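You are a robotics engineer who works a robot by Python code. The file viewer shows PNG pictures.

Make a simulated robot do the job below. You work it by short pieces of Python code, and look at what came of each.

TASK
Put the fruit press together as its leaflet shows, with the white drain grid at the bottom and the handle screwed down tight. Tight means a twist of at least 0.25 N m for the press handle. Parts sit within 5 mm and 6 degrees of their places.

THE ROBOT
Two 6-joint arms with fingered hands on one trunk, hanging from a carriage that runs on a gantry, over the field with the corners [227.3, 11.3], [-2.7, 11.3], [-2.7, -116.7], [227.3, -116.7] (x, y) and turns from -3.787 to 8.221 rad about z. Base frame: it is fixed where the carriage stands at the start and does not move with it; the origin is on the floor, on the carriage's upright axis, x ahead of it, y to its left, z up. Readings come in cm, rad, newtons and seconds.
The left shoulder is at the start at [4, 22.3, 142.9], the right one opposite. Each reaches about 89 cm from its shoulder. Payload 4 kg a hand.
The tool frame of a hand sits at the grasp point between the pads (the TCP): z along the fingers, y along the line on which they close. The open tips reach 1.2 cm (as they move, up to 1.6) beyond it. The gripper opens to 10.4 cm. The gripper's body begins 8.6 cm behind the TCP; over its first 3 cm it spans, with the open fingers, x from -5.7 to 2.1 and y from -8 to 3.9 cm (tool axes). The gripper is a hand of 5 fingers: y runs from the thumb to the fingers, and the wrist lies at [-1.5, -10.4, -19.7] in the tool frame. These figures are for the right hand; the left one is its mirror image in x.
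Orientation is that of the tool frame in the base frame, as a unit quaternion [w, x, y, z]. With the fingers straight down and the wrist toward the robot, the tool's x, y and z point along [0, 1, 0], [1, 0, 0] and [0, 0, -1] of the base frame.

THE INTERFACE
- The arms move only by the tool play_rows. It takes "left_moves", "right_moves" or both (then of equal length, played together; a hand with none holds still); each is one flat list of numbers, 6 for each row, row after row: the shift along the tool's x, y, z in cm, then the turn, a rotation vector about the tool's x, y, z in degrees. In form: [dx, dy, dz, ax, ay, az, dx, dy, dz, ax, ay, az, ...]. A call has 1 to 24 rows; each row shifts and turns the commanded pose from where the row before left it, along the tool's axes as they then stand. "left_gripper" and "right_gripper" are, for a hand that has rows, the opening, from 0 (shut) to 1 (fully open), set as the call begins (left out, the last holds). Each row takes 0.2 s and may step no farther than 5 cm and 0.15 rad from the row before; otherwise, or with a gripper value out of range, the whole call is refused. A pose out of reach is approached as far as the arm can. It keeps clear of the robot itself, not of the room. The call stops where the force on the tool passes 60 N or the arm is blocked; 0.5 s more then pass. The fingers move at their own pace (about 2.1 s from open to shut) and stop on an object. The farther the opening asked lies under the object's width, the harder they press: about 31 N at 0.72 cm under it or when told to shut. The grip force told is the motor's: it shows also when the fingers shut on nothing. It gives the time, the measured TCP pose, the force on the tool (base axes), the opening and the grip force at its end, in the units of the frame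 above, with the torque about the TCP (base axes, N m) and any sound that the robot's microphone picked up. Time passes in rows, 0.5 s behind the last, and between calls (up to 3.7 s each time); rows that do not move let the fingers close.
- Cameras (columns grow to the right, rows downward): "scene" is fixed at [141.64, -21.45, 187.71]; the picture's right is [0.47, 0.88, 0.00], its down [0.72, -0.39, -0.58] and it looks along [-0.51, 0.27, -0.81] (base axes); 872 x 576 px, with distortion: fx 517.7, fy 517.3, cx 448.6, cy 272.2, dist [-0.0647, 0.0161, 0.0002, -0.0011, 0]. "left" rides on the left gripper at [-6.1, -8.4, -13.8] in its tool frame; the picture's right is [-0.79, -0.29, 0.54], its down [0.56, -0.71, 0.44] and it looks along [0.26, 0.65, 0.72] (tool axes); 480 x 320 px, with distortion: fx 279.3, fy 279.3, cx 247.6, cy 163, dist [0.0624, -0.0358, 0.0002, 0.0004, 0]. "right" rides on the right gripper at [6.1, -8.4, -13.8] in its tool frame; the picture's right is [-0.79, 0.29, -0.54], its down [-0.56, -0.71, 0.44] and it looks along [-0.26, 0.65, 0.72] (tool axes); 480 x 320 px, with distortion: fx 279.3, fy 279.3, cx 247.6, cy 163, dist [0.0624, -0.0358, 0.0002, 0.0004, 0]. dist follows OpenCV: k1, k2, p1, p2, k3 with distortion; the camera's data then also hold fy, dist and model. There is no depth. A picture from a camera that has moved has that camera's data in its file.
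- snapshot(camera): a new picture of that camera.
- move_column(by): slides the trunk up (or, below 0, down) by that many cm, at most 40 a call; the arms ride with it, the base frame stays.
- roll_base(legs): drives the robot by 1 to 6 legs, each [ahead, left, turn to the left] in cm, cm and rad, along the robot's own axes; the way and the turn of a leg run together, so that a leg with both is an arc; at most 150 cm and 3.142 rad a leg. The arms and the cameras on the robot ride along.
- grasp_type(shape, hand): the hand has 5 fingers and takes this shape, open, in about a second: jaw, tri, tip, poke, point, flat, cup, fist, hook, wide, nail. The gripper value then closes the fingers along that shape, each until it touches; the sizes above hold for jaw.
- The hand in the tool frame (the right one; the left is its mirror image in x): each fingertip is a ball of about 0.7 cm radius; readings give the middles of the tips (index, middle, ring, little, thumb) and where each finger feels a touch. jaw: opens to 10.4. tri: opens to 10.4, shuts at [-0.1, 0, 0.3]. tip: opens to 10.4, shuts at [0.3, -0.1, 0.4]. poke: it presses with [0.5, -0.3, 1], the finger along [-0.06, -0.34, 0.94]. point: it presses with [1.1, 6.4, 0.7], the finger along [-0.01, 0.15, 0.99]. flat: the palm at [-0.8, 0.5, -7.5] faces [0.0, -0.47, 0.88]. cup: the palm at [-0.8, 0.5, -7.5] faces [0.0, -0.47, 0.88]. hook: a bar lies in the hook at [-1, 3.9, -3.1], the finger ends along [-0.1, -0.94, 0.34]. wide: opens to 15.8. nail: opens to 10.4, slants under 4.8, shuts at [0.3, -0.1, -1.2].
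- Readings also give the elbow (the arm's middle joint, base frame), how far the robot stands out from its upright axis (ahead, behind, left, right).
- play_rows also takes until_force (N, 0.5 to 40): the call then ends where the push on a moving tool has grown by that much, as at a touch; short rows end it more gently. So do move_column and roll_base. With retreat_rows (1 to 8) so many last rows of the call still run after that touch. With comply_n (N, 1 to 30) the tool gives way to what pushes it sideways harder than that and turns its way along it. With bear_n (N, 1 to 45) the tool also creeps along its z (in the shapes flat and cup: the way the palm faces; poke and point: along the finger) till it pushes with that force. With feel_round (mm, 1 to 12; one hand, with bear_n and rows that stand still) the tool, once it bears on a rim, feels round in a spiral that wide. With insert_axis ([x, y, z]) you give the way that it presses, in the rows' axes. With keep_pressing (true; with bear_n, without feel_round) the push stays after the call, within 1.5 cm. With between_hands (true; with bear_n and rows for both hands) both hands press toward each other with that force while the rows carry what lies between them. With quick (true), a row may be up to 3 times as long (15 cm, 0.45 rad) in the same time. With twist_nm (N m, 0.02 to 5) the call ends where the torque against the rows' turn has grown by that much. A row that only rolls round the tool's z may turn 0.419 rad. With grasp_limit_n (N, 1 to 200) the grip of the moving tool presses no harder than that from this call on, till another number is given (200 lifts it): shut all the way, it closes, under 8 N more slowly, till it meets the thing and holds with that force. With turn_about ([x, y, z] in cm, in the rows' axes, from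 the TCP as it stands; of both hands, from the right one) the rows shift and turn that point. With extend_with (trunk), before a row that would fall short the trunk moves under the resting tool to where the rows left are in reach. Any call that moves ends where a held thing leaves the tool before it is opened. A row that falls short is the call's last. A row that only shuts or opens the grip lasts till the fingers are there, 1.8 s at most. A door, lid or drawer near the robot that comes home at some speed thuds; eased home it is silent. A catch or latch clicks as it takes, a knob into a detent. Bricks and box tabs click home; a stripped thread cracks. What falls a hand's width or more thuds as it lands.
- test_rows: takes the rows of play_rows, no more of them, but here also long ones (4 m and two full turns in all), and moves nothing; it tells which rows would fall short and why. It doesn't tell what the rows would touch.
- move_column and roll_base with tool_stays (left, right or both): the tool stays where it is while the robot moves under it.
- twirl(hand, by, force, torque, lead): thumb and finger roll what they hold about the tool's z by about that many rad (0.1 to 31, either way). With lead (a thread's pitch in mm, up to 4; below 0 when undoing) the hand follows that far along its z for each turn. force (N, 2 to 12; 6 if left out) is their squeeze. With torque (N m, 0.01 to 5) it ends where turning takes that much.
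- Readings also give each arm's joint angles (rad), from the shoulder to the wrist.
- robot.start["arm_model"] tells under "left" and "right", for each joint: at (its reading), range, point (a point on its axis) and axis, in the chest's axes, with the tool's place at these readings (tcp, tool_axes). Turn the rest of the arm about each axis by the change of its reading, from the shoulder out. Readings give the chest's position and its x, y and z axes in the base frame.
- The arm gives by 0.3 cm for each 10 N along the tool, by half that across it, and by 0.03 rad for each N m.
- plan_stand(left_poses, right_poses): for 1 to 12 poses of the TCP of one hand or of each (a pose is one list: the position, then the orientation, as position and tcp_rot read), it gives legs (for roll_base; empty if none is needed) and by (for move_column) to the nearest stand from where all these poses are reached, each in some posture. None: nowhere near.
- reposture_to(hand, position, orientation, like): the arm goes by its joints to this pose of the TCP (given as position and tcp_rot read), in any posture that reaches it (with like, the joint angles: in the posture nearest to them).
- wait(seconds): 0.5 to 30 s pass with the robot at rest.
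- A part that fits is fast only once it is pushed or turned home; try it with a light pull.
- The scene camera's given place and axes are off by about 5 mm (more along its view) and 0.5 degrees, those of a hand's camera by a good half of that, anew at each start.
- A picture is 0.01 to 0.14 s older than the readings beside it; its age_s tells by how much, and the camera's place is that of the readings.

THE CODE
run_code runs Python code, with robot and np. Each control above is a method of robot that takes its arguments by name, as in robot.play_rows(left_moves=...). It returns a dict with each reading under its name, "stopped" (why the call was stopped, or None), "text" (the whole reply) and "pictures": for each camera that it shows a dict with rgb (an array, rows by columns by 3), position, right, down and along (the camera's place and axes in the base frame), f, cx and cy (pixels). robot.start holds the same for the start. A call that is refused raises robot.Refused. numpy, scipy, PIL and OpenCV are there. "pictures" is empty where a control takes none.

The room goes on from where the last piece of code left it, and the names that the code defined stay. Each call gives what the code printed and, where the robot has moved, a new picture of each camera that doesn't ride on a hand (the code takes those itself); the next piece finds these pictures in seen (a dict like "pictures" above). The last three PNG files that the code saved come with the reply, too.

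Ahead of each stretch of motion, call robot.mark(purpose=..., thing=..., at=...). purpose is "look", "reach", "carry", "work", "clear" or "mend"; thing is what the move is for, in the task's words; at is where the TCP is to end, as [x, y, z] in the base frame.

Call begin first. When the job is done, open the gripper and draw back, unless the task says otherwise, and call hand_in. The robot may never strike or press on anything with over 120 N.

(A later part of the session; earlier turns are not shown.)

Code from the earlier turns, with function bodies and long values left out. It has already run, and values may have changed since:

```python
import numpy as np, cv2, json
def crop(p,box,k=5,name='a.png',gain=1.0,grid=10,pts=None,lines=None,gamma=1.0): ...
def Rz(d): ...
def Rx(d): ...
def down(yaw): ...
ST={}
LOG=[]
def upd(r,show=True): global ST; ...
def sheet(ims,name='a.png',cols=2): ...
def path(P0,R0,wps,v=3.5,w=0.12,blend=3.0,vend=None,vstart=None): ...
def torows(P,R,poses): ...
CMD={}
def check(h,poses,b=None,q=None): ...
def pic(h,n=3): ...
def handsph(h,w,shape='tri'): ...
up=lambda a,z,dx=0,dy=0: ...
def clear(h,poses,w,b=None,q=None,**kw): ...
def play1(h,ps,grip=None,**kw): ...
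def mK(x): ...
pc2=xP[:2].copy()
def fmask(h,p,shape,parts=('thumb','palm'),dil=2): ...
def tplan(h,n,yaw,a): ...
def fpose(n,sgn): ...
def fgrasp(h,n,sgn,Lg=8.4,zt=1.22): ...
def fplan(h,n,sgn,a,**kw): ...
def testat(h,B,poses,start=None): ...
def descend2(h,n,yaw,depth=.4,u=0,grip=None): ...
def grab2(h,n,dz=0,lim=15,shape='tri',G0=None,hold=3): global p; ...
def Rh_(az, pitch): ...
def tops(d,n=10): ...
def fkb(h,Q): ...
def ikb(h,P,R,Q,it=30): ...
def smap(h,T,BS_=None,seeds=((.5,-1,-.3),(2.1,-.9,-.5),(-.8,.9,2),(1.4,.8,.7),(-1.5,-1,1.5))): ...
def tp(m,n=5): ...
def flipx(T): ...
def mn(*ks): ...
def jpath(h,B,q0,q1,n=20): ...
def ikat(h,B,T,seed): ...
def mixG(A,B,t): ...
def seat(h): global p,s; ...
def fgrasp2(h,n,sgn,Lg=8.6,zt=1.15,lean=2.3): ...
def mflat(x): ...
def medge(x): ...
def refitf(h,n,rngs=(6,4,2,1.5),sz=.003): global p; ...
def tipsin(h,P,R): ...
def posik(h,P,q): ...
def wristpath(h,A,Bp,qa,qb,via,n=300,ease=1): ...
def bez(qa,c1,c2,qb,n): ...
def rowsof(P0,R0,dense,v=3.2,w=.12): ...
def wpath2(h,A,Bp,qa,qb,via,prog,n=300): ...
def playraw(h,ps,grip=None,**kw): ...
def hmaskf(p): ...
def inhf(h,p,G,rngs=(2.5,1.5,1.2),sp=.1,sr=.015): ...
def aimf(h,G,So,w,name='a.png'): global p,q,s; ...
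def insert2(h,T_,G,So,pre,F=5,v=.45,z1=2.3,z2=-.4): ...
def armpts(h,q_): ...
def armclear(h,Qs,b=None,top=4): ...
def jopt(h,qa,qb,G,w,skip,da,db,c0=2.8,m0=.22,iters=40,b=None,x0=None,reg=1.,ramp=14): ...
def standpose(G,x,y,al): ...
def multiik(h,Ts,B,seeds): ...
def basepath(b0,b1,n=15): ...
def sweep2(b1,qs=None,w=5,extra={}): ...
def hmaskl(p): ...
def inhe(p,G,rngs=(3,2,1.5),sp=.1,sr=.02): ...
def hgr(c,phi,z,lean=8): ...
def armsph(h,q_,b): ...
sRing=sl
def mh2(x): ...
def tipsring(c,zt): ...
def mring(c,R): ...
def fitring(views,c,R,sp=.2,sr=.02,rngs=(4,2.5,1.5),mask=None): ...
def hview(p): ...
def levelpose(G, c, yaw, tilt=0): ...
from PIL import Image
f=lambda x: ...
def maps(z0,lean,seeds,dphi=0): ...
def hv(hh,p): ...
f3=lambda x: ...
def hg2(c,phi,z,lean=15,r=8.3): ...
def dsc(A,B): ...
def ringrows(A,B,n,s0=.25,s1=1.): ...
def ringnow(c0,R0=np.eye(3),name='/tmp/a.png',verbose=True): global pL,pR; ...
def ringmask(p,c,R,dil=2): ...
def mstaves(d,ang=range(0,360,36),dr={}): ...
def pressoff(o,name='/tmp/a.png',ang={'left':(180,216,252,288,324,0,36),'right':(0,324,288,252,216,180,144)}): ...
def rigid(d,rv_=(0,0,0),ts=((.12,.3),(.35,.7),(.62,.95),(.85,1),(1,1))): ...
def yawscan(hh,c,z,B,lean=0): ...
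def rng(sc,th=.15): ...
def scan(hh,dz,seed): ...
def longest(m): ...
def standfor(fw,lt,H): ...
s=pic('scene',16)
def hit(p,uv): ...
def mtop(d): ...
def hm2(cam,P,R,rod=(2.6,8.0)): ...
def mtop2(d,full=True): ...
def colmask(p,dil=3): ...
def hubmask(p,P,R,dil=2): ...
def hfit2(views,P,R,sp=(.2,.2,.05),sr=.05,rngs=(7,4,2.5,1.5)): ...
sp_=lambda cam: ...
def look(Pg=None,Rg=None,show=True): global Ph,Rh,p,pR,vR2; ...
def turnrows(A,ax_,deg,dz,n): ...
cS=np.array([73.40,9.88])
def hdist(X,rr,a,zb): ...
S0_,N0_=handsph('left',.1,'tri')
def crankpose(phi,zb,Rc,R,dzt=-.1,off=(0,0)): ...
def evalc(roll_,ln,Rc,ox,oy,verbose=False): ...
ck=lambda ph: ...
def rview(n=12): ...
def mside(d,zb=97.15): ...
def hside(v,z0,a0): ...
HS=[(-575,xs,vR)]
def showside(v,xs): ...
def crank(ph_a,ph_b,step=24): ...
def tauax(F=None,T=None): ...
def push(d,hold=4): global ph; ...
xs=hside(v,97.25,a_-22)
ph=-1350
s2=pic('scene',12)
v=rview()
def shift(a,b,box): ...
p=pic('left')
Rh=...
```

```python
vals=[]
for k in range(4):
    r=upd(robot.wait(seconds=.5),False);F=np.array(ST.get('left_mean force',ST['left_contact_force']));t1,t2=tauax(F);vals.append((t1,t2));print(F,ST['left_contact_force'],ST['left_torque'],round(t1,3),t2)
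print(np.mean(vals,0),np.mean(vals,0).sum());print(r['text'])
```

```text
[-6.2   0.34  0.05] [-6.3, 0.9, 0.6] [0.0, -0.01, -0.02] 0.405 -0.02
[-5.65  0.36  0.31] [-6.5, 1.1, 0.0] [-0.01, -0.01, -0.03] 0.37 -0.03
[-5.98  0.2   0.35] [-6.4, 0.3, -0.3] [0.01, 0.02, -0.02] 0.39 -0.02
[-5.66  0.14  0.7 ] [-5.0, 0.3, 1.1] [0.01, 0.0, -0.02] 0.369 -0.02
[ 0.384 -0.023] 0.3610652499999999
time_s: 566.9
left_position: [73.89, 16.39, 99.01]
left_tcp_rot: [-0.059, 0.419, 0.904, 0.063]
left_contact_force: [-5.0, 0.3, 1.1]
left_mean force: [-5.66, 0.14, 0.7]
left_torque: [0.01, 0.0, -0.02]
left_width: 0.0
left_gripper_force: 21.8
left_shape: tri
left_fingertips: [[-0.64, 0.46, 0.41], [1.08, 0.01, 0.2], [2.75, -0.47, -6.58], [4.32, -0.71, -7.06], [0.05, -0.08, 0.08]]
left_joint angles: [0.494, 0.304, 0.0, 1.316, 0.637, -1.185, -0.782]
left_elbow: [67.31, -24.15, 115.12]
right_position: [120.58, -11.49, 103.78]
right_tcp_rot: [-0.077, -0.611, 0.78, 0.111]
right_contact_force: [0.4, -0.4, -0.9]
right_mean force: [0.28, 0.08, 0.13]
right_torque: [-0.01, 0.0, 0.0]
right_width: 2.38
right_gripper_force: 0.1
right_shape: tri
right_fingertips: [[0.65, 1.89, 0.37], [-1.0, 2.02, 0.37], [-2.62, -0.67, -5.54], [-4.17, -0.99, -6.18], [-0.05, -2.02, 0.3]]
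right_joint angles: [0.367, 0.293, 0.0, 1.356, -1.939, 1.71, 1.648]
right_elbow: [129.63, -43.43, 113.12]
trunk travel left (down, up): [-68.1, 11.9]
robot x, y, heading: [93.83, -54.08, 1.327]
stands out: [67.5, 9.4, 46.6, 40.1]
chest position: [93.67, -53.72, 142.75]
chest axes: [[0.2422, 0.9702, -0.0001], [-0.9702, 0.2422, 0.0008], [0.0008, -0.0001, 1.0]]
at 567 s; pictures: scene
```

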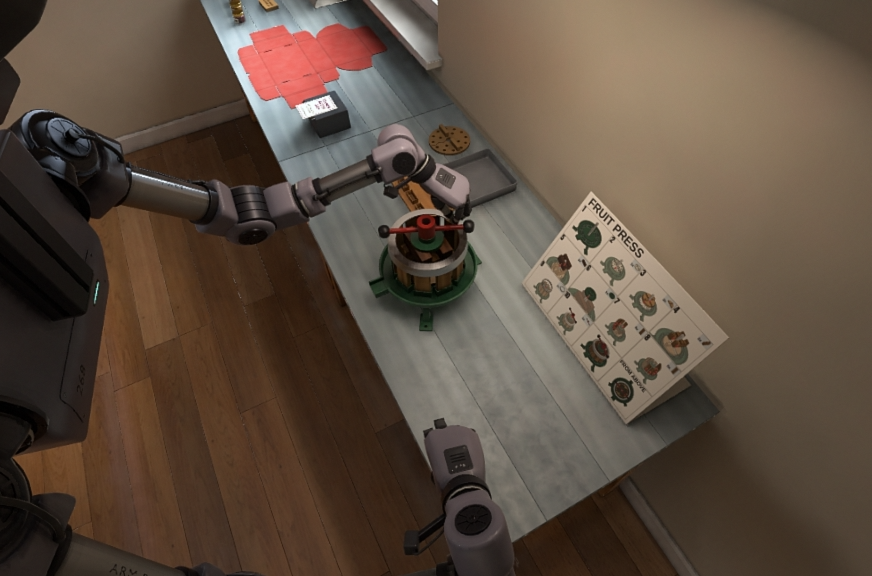

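```python
END=(np.array([64.,-8.,113.]),down(55))
robot.mark(purpose='clear',thing='press handle',at=[float(x) for x in END[0]])
A=CMD['left'];c6=[ck(ph+3),up(ck(ph+8),.3),up(ck(ph+13),1.4),up(ck(ph+17),3.4),up(ck(ph+20),5.4,0,-.3)]
c7=path(*c6[-1],[(c6[-1][0]+[-1.5,-3,3.5],mixG(c6[-1],END,.2)[1]),END],v=3.3,blend=2.5)
for T in c6:print([float(round(d.min(),1)) for d in hdist(S0_[:,:3]@T[1].T+T[0],S0_[:,3],66,97.15)],end=' ')
S_,N_=handsph('left',7,'tri');print([float(round(min(d.min() for d in hdist(S_[:,:3]@T[1].T+T[0],S_[:,3],66,97.15)),1)) for T in c7]);print(check('left',c6+c7),clear('left',c6+c7,3))
v0=rview()
r=play1('left',c6)
if not r['stopped']:r=play1('left',c7,.8)
v=rview();xs0=hside(v0,97.17,66);xs=hside(v,97.17,66);showside(v,xs)
```

```text
[-0.3, 1.7, 0.2] [0.3, 2.1, 0.7] [1.4, 2.7, 1.7] [3.1, 3.6, 3.4] [4.8, 4.4, 5.1] [4.7, 6.3, 6.6, 7.3, 8.2, 9.9, 10.6, 11.7, 12.8, 13.4]
(False, (np.float64(0.38), np.float64(0.18), array([-0.033,  0.952,  2.133,  0.958, -1.182, -0.   ]))) [(2.48, 'disc', 'thumb', 0), (2.53, 'hoop', 'index', 0), (2.81, 'spindle', 'thumb', 0), (2.92, 'k72', 'index', 0)]
left t 568.3 P [ 71.9   15.88 104.51] yaw 39.8 z-axis [-0.049  0.164 -0.985] F [-0.5, 0.0, 0.6] T [-0.02, -0.01, 0.02] w 0.0 g 22.1 stopped: None
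    left joints allow a turn about the tool's z of: [1.222, -2.967]
Traceback (most recent call last):
  File "code369", line 10, in <module>
    if not r['stopped']:r=play1('left',c7,.8)
                          ~~~~~^^^^^^^^^^^^^^
  File "code148", line 9, in play1
    if not ok:raise Exception('not reachable')
              ^^^^^^^^^^^^^^^^^^^^^^^^^^^^^^^^
Exception: not reachable
at 568 s; pictures: scene
```

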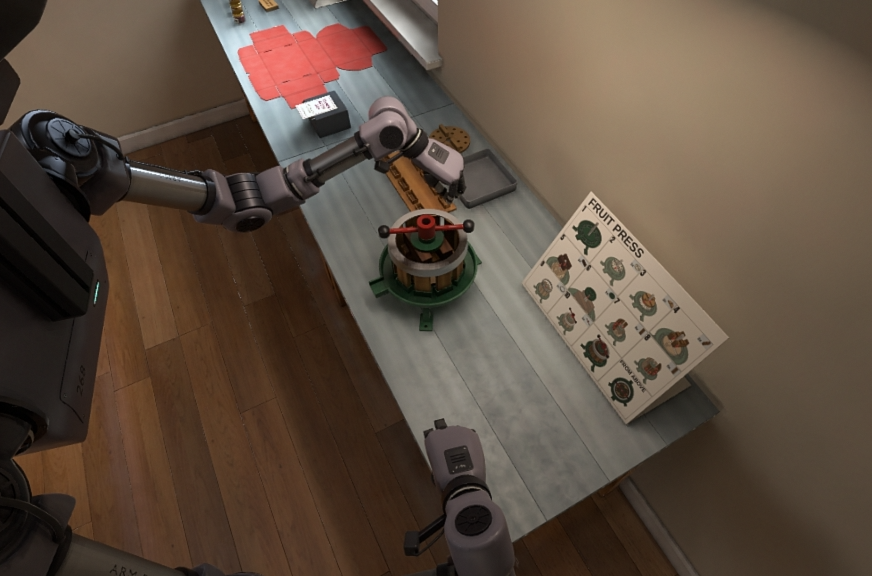

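```python
A=CMD['left'];best=None
for P_,yw,ln in (((54,-1,107),45,20),((52,-3,105),45,25),((55,2,108),45,15),((50,0,104),40,20)):
    E=(np.array(P_,float),down(yw)@Rx(-ln));c7=path(*A,[(A[0]+[-4,-2.5,2.5],mixG(A,E,.2)[1]),E],v=3.3,blend=2.5);ok,info=check('left',c7)
    S_,N_=handsph('left',8,'tri');dmin=min(min(d.min() for d in hdist(S_[:,:3]@T[1].T+T[0],S_[:,3],66,97.15)) for T in c7)
    print(P_,ok,info,round(dmin,1),clear('left',c7,8.3)[:2])
    if ok and (best is None or min(info[0],2.5*info[1])>best[0]):best=(min(info[0],2.5*info[1]),c7,E)
tr=robot.test_rows(left_moves=torows(*A,best[1]))['text'];print(tr)
if 'every row is in reach' in tr and best[0]>.25:
    robot.mark(purpose='clear',thing='press handle',at=[float(x) for x in best[2][0]])
    r=play1('left',best[1],.8)
    v=rview();xs0=hside(v0,97.17,66);xs=hside(v,97.17,66);p=pic('left',6);s3=pic('scene',10)
    sheet([crop(s3,(355,190,495,335),5.4,None,1.6),Image.fromarray(np.clip(p['rgb']*1.4,0,255).astype(np.uint8)).resize((756,504),Image.LANCZOS)],'/tmp/a.png')
```

```text
(54, -1, 107) False (np.float64(0.7), np.float64(0.09), array([-0.355,  1.397,  1.812,  1.884, -0.417, -0.746])) 4.7 [(6.71, 'spindle', 'thumb', 0), (7.99, 'boss', 'thumb', 0)]
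(52, -3, 105) False (np.float64(0.71), np.float64(0.11), array([-0.331,  1.328,  1.782,  1.91 , -0.43 , -0.843])) 4.7 [(6.66, 'spindle', 'thumb', 0), (7.94, 'boss', 'thumb', 0)]
(55, 2, 108) False (np.float64(0.7), np.float64(0.11), array([-0.282,  1.366,  1.787,  1.794, -0.535, -0.659])) 4.7 [(6.72, 'spindle', 'thumb', 0), (8.01, 'boss', 'thumb', 0)]
(50, 0, 104) True (np.float64(0.17), np.float64(0.11), array([-0.417,  1.435,  1.402,  2.689, -0.72 , -1.589])) 4.6 [(6.69, 'spindle', 'thumb', 0), (7.97, 'boss', 'thumb', 0)]
every row is in reach
left fingertips at the last pose, as now bent (base frame): [[50.7, -0.3, 103.8], [49.4, 0.7, 103.9], [46.2, 0.2, 110.1], [44.8, 1.1, 110.5], [49.8, -0.1, 103.9]]
at 568 s; pictures: scene
```

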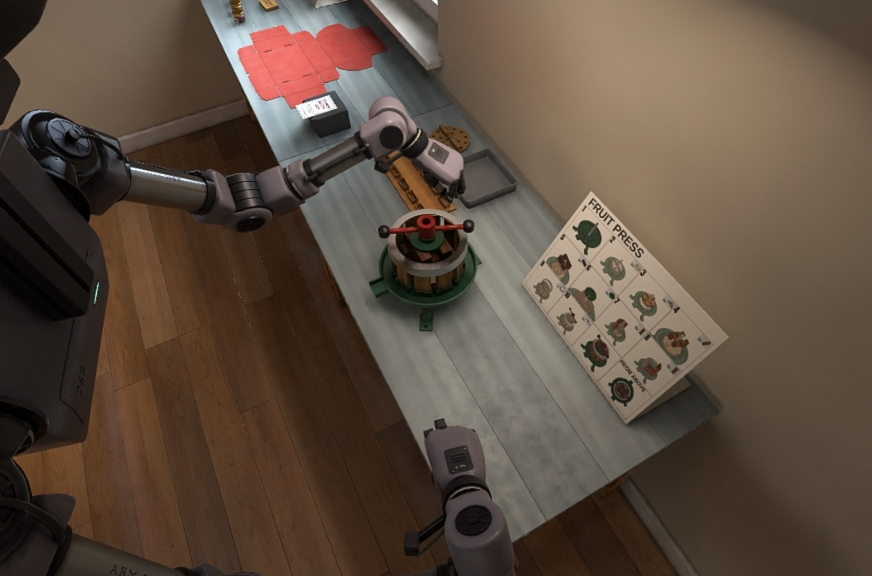

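```python
import itertools
A=CMD['left'];cand=[]
for x_,y_,z_,yw,ln in itertools.product((68,74,80),(-8,-13),(106,110),(55,70),(5,20)):
    E=(np.array([x_,y_,z_],float),down(yw)@Rx(-ln));c7=path(*A,[(A[0]+[(x_-72)*.2,-4,2.5],mixG(A,E,.2)[1]),E],v=3.3,blend=2.5);ok,info=check('left',c7)
    if ok:cand.append((round(min(info[0],2.5*info[1]),2),(x_,y_,z_,yw,ln),c7,E))
cand.sort(key=lambda c:-c[0]);print([c[:2] for c in cand[:6]]);best=cand[0]
S_,N_=handsph('left',8.3,'tri');dmin=min(min(d.min() for d in hdist(S_[:,:3]@T[1].T+T[0],S_[:,3],66,97.15)) for T in best[2]);print(dmin,clear('left',best[2],8.3)[:2])
tr=robot.test_rows(left_moves=torows(*A,best[2]))['text'];print(tr)
if 'every row is in reach' in tr and best[0]>.3 and dmin>2.5:
    robot.mark(purpose='clear',thing='press handle',at=[float(x) for x in best[3][0]])
    r=play1('left',best[2],.8)
    v=rview();xs0=hside(v0,97.17,66);xs=hside(v,97.17,66);p=pic('left',6);s3=pic('scene',10)
    sheet([crop(s3,(355,190,495,335),5.4,None,1.6),Image.fromarray(np.clip(p['rgb']*1.4,0,255).astype(np.uint8)).resize((756,504),Image.LANCZOS)],'/tmp/a.png')
```

```text
[(np.float64(0.15), (68, -8, 106, 70, 5)), (np.float64(0.15), (74, -8, 106, 55, 20)), (np.float64(0.15), (80, -8, 106, 70, 5)), (np.float64(0.14), (80, -8, 106, 55, 5)), (np.float64(0.13), (74, -8, 106, 55, 5)), (np.float64(0.12), (74, -8, 106, 70, 20))]
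4.287510643276854 [(5.93, 'spindle', 'thumb', 0), (7.52, 'boss', 'thumb', 0)]
every row is in reach
left fingertips at the last pose, as now bent (base frame): [[68.6, -7.9, 105.7], [67.0, -7.7, 105.9], [65.1, -8.1, 112.6], [63.4, -7.9, 113.1], [67.8, -8.2, 105.9]]
at 568 s; pictures: scene
```

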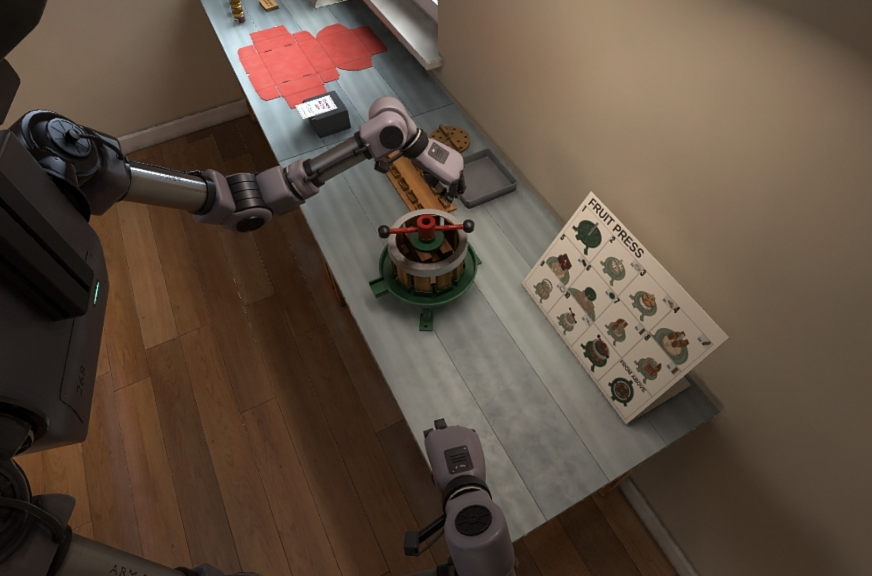

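```python
A=CMD['left'];cand=[]
for x_,y_,z_,yw,ln in itertools.product((50,54),(0,-4),(100,104),(70,90),(0,-8)):
    E=(np.array([x_,y_,z_],float),down(yw)@Rx(-ln));c7=path(*A,[(np.array([66,11.5,106.5]),mixG(A,E,.3)[1]),E],v=3.3,blend=2.5);ok,info=check('left',c7)
    if ok:cand.append((round(min(info[0],2.5*info[1]),2),(x_,y_,z_,yw,ln),c7,E))
cand.sort(key=lambda c:-c[0]);print([c[:2] for c in cand[:6]]);best=cand[0]
dmin=min(min(d.min() for d in hdist(S_[:,:3]@T[1].T+T[0],S_[:,3],66,97.15)) for T in best[2]);print(dmin,clear('left',best[2],8.3)[:2])
tr=robot.test_rows(left_moves=torows(*A,best[2]))['text'];print(tr)
if 'every row is in reach' in tr and best[0]>.3 and dmin>2.5:
    robot.mark(purpose='clear',thing='press handle',at=[float(x) for x in best[3][0]])
    r=play1('left',best[2],.8)
    v=rview();xs0=hside(v0,97.17,66);xs=hside(v,97.17,66);p=pic('left',6);s3=pic('scene',10)
    sheet([crop(s3,(355,190,495,335),5.4,None,1.6),Image.fromarray(np.clip(p['rgb']*1.4,0,255).astype(np.uint8)).resize((756,504),Image.LANCZOS)],'/tmp/a.png')
```

```text
[(np.float64(0.58), (54, 0, 100, 90, -8)), (np.float64(0.52), (54, 0, 100, 70, -8)), (np.float64(0.5), (54, 0, 100, 90, 0)), (np.float64(0.45), (50, 0, 100, 90, -8)), (np.float64(0.43), (50, 0, 100, 70, -8)), (np.float64(0.43), (54, 0, 100, 70, 0))]
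4.3045127336935725 [(6.41, 'spindle', 'thumb', 0), (6.68, 'hoop', 'index', 6)]
every row is in reach
left fingertips at the last pose, as now bent (base frame): [[54.5, 0.2, 99.6], [52.9, -0.1, 99.9], [51.2, 0.4, 106.7], [49.6, 0.1, 107.2], [53.8, -0.3, 100.0]]
left t 570.6 P [ 53.89  -0.26 100.17] yaw 90.1 z-axis [ 0.    -0.132 -0.991] F [0.9, 0.4, 0.4] T [-0.04, 0.03, -0.02] w 8.57 g 0.0 stopped: None
    left joints allow a turn about the tool's z of: [1.745, -1.571]
n [91] med 0.28495832908518975 x [97.162 69.266 -0.023]
n [97] med 0.26342198813185574 x [97.191 69.051 -0.125]
at 571 s; pictures: scene, a.png
```

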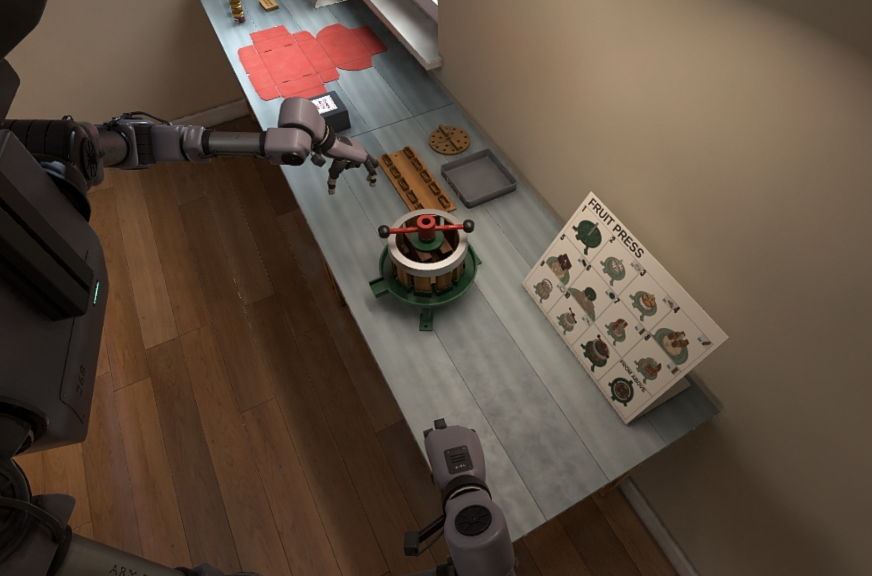

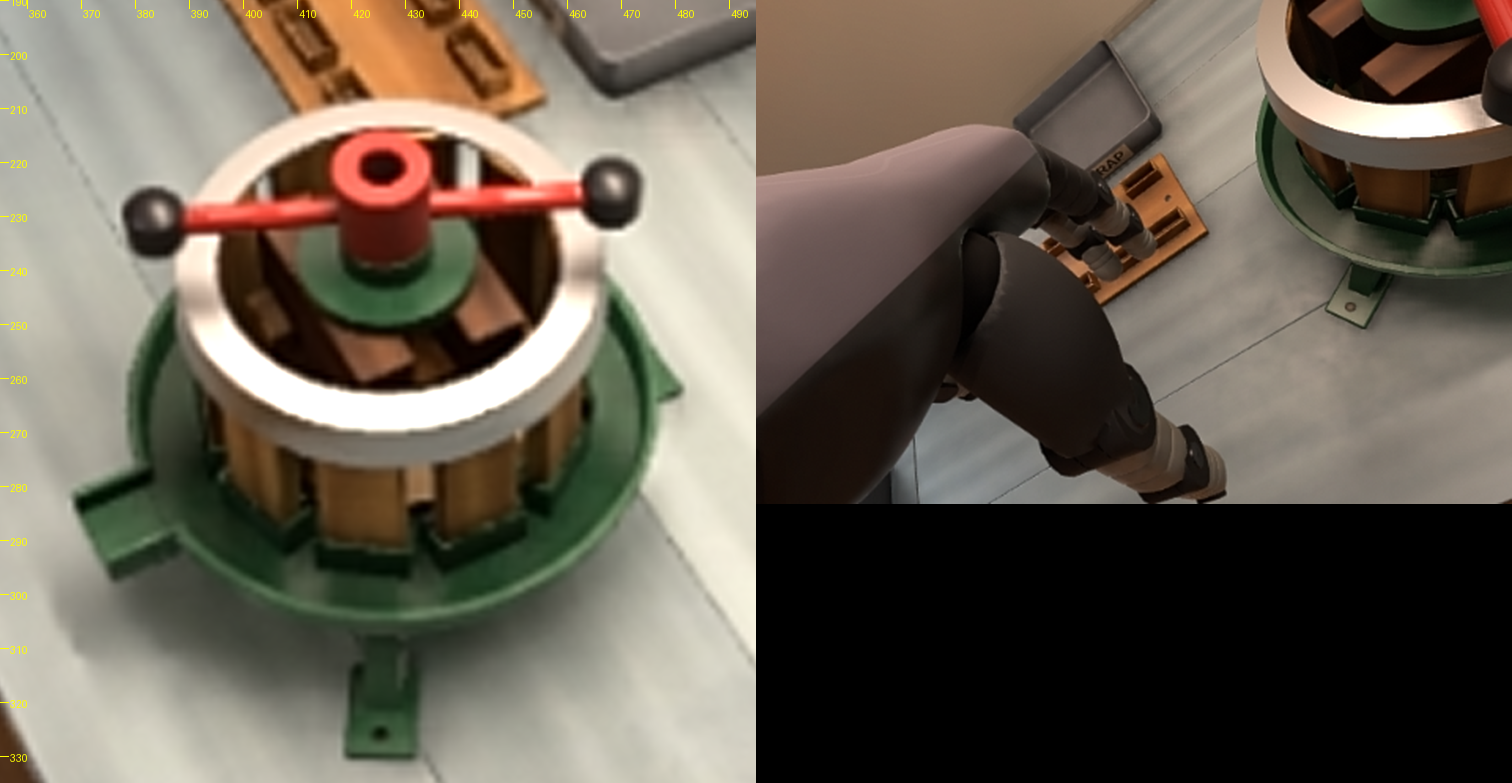

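```python
s0=robot.start['pictures']['scene']['rgb']
for nm,box in(('press spout',(362,272,392,302)),('tray',(470,145,522,200)),('cracked grid',(424,120,475,158)),('leaflet',(600,370,640,410)),('rack',(374,143,420,170)),('carton',(236,25,330,85))):print(nm,shift(s0,s3['rgb'],box))
sheet([Image.fromarray(np.clip(a_.astype(float)*1.3,0,255).astype(np.uint8)[0:520,190:740]).resize((770,728),Image.LANCZOS) for a_ in(s0,s3['rgb'])],'/tmp/a.png')
c1,R1=fitring([hv('left',p)],np.r_[pc2,95.33],np.eye(3),sp=.2,sr=.03,rngs=(3,2,1.5));print(c1,R1[:,2])
```

```text
press spout (array([-0.04,  0.03], dtype=float32), 0.97)
tray (array([ 0.17, -0.09], dtype=float32), 0.98)
cracked grid (array([-0.02, -0.01], dtype=float32), 0.98)
leaflet (array([0.01, 0.  ], dtype=float32), 1.0)
rack (array([0.12, 0.09], dtype=float32), 0.68)
carton (array([0., 0.], dtype=float32), 1.0)
n [46] med 0.1381147127326306 x [73.145  9.677 95.726 -0.009 -0.003]
[73.145  9.677 95.726] [-0.003  0.009  1.   ]
at 571 s; pictures: a.png
```

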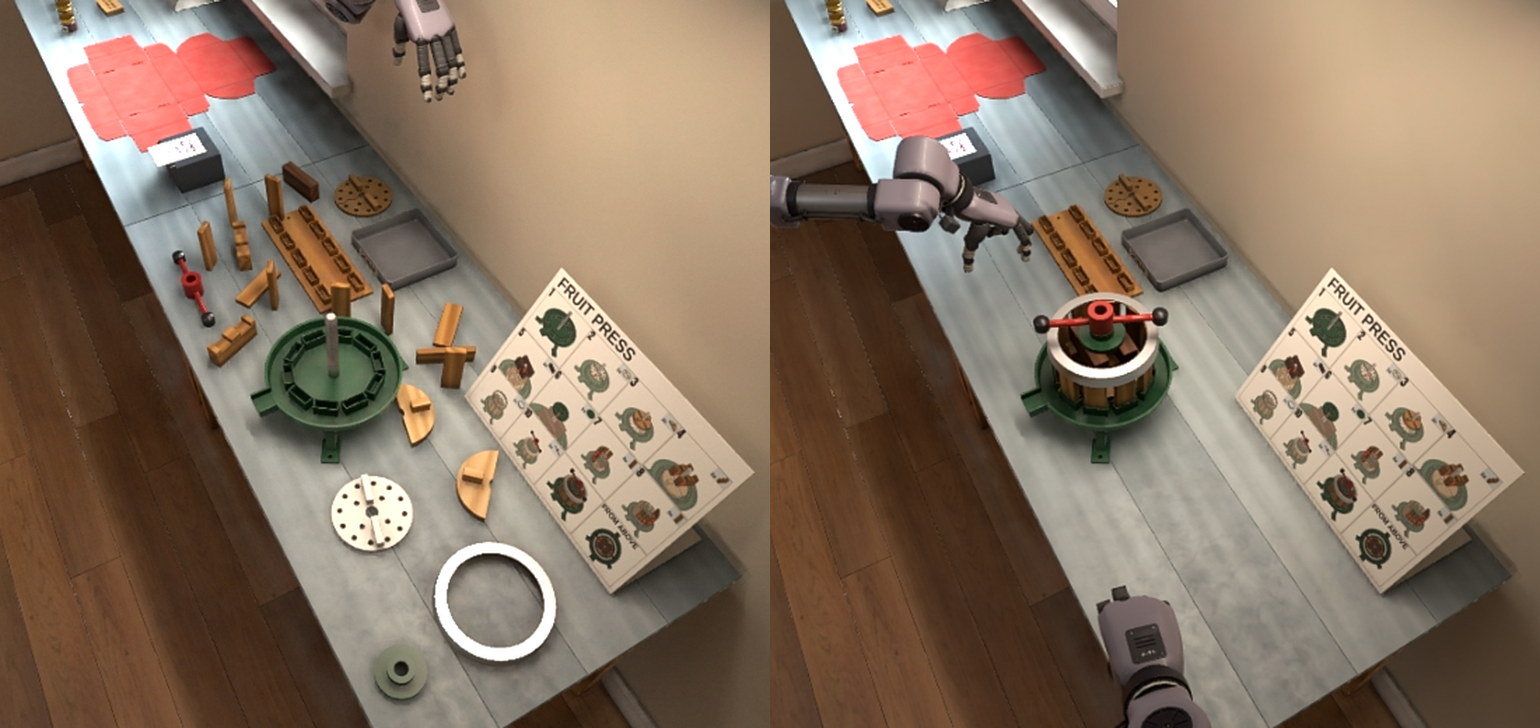

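Request:
hand_in()

```text
Handed in.
```

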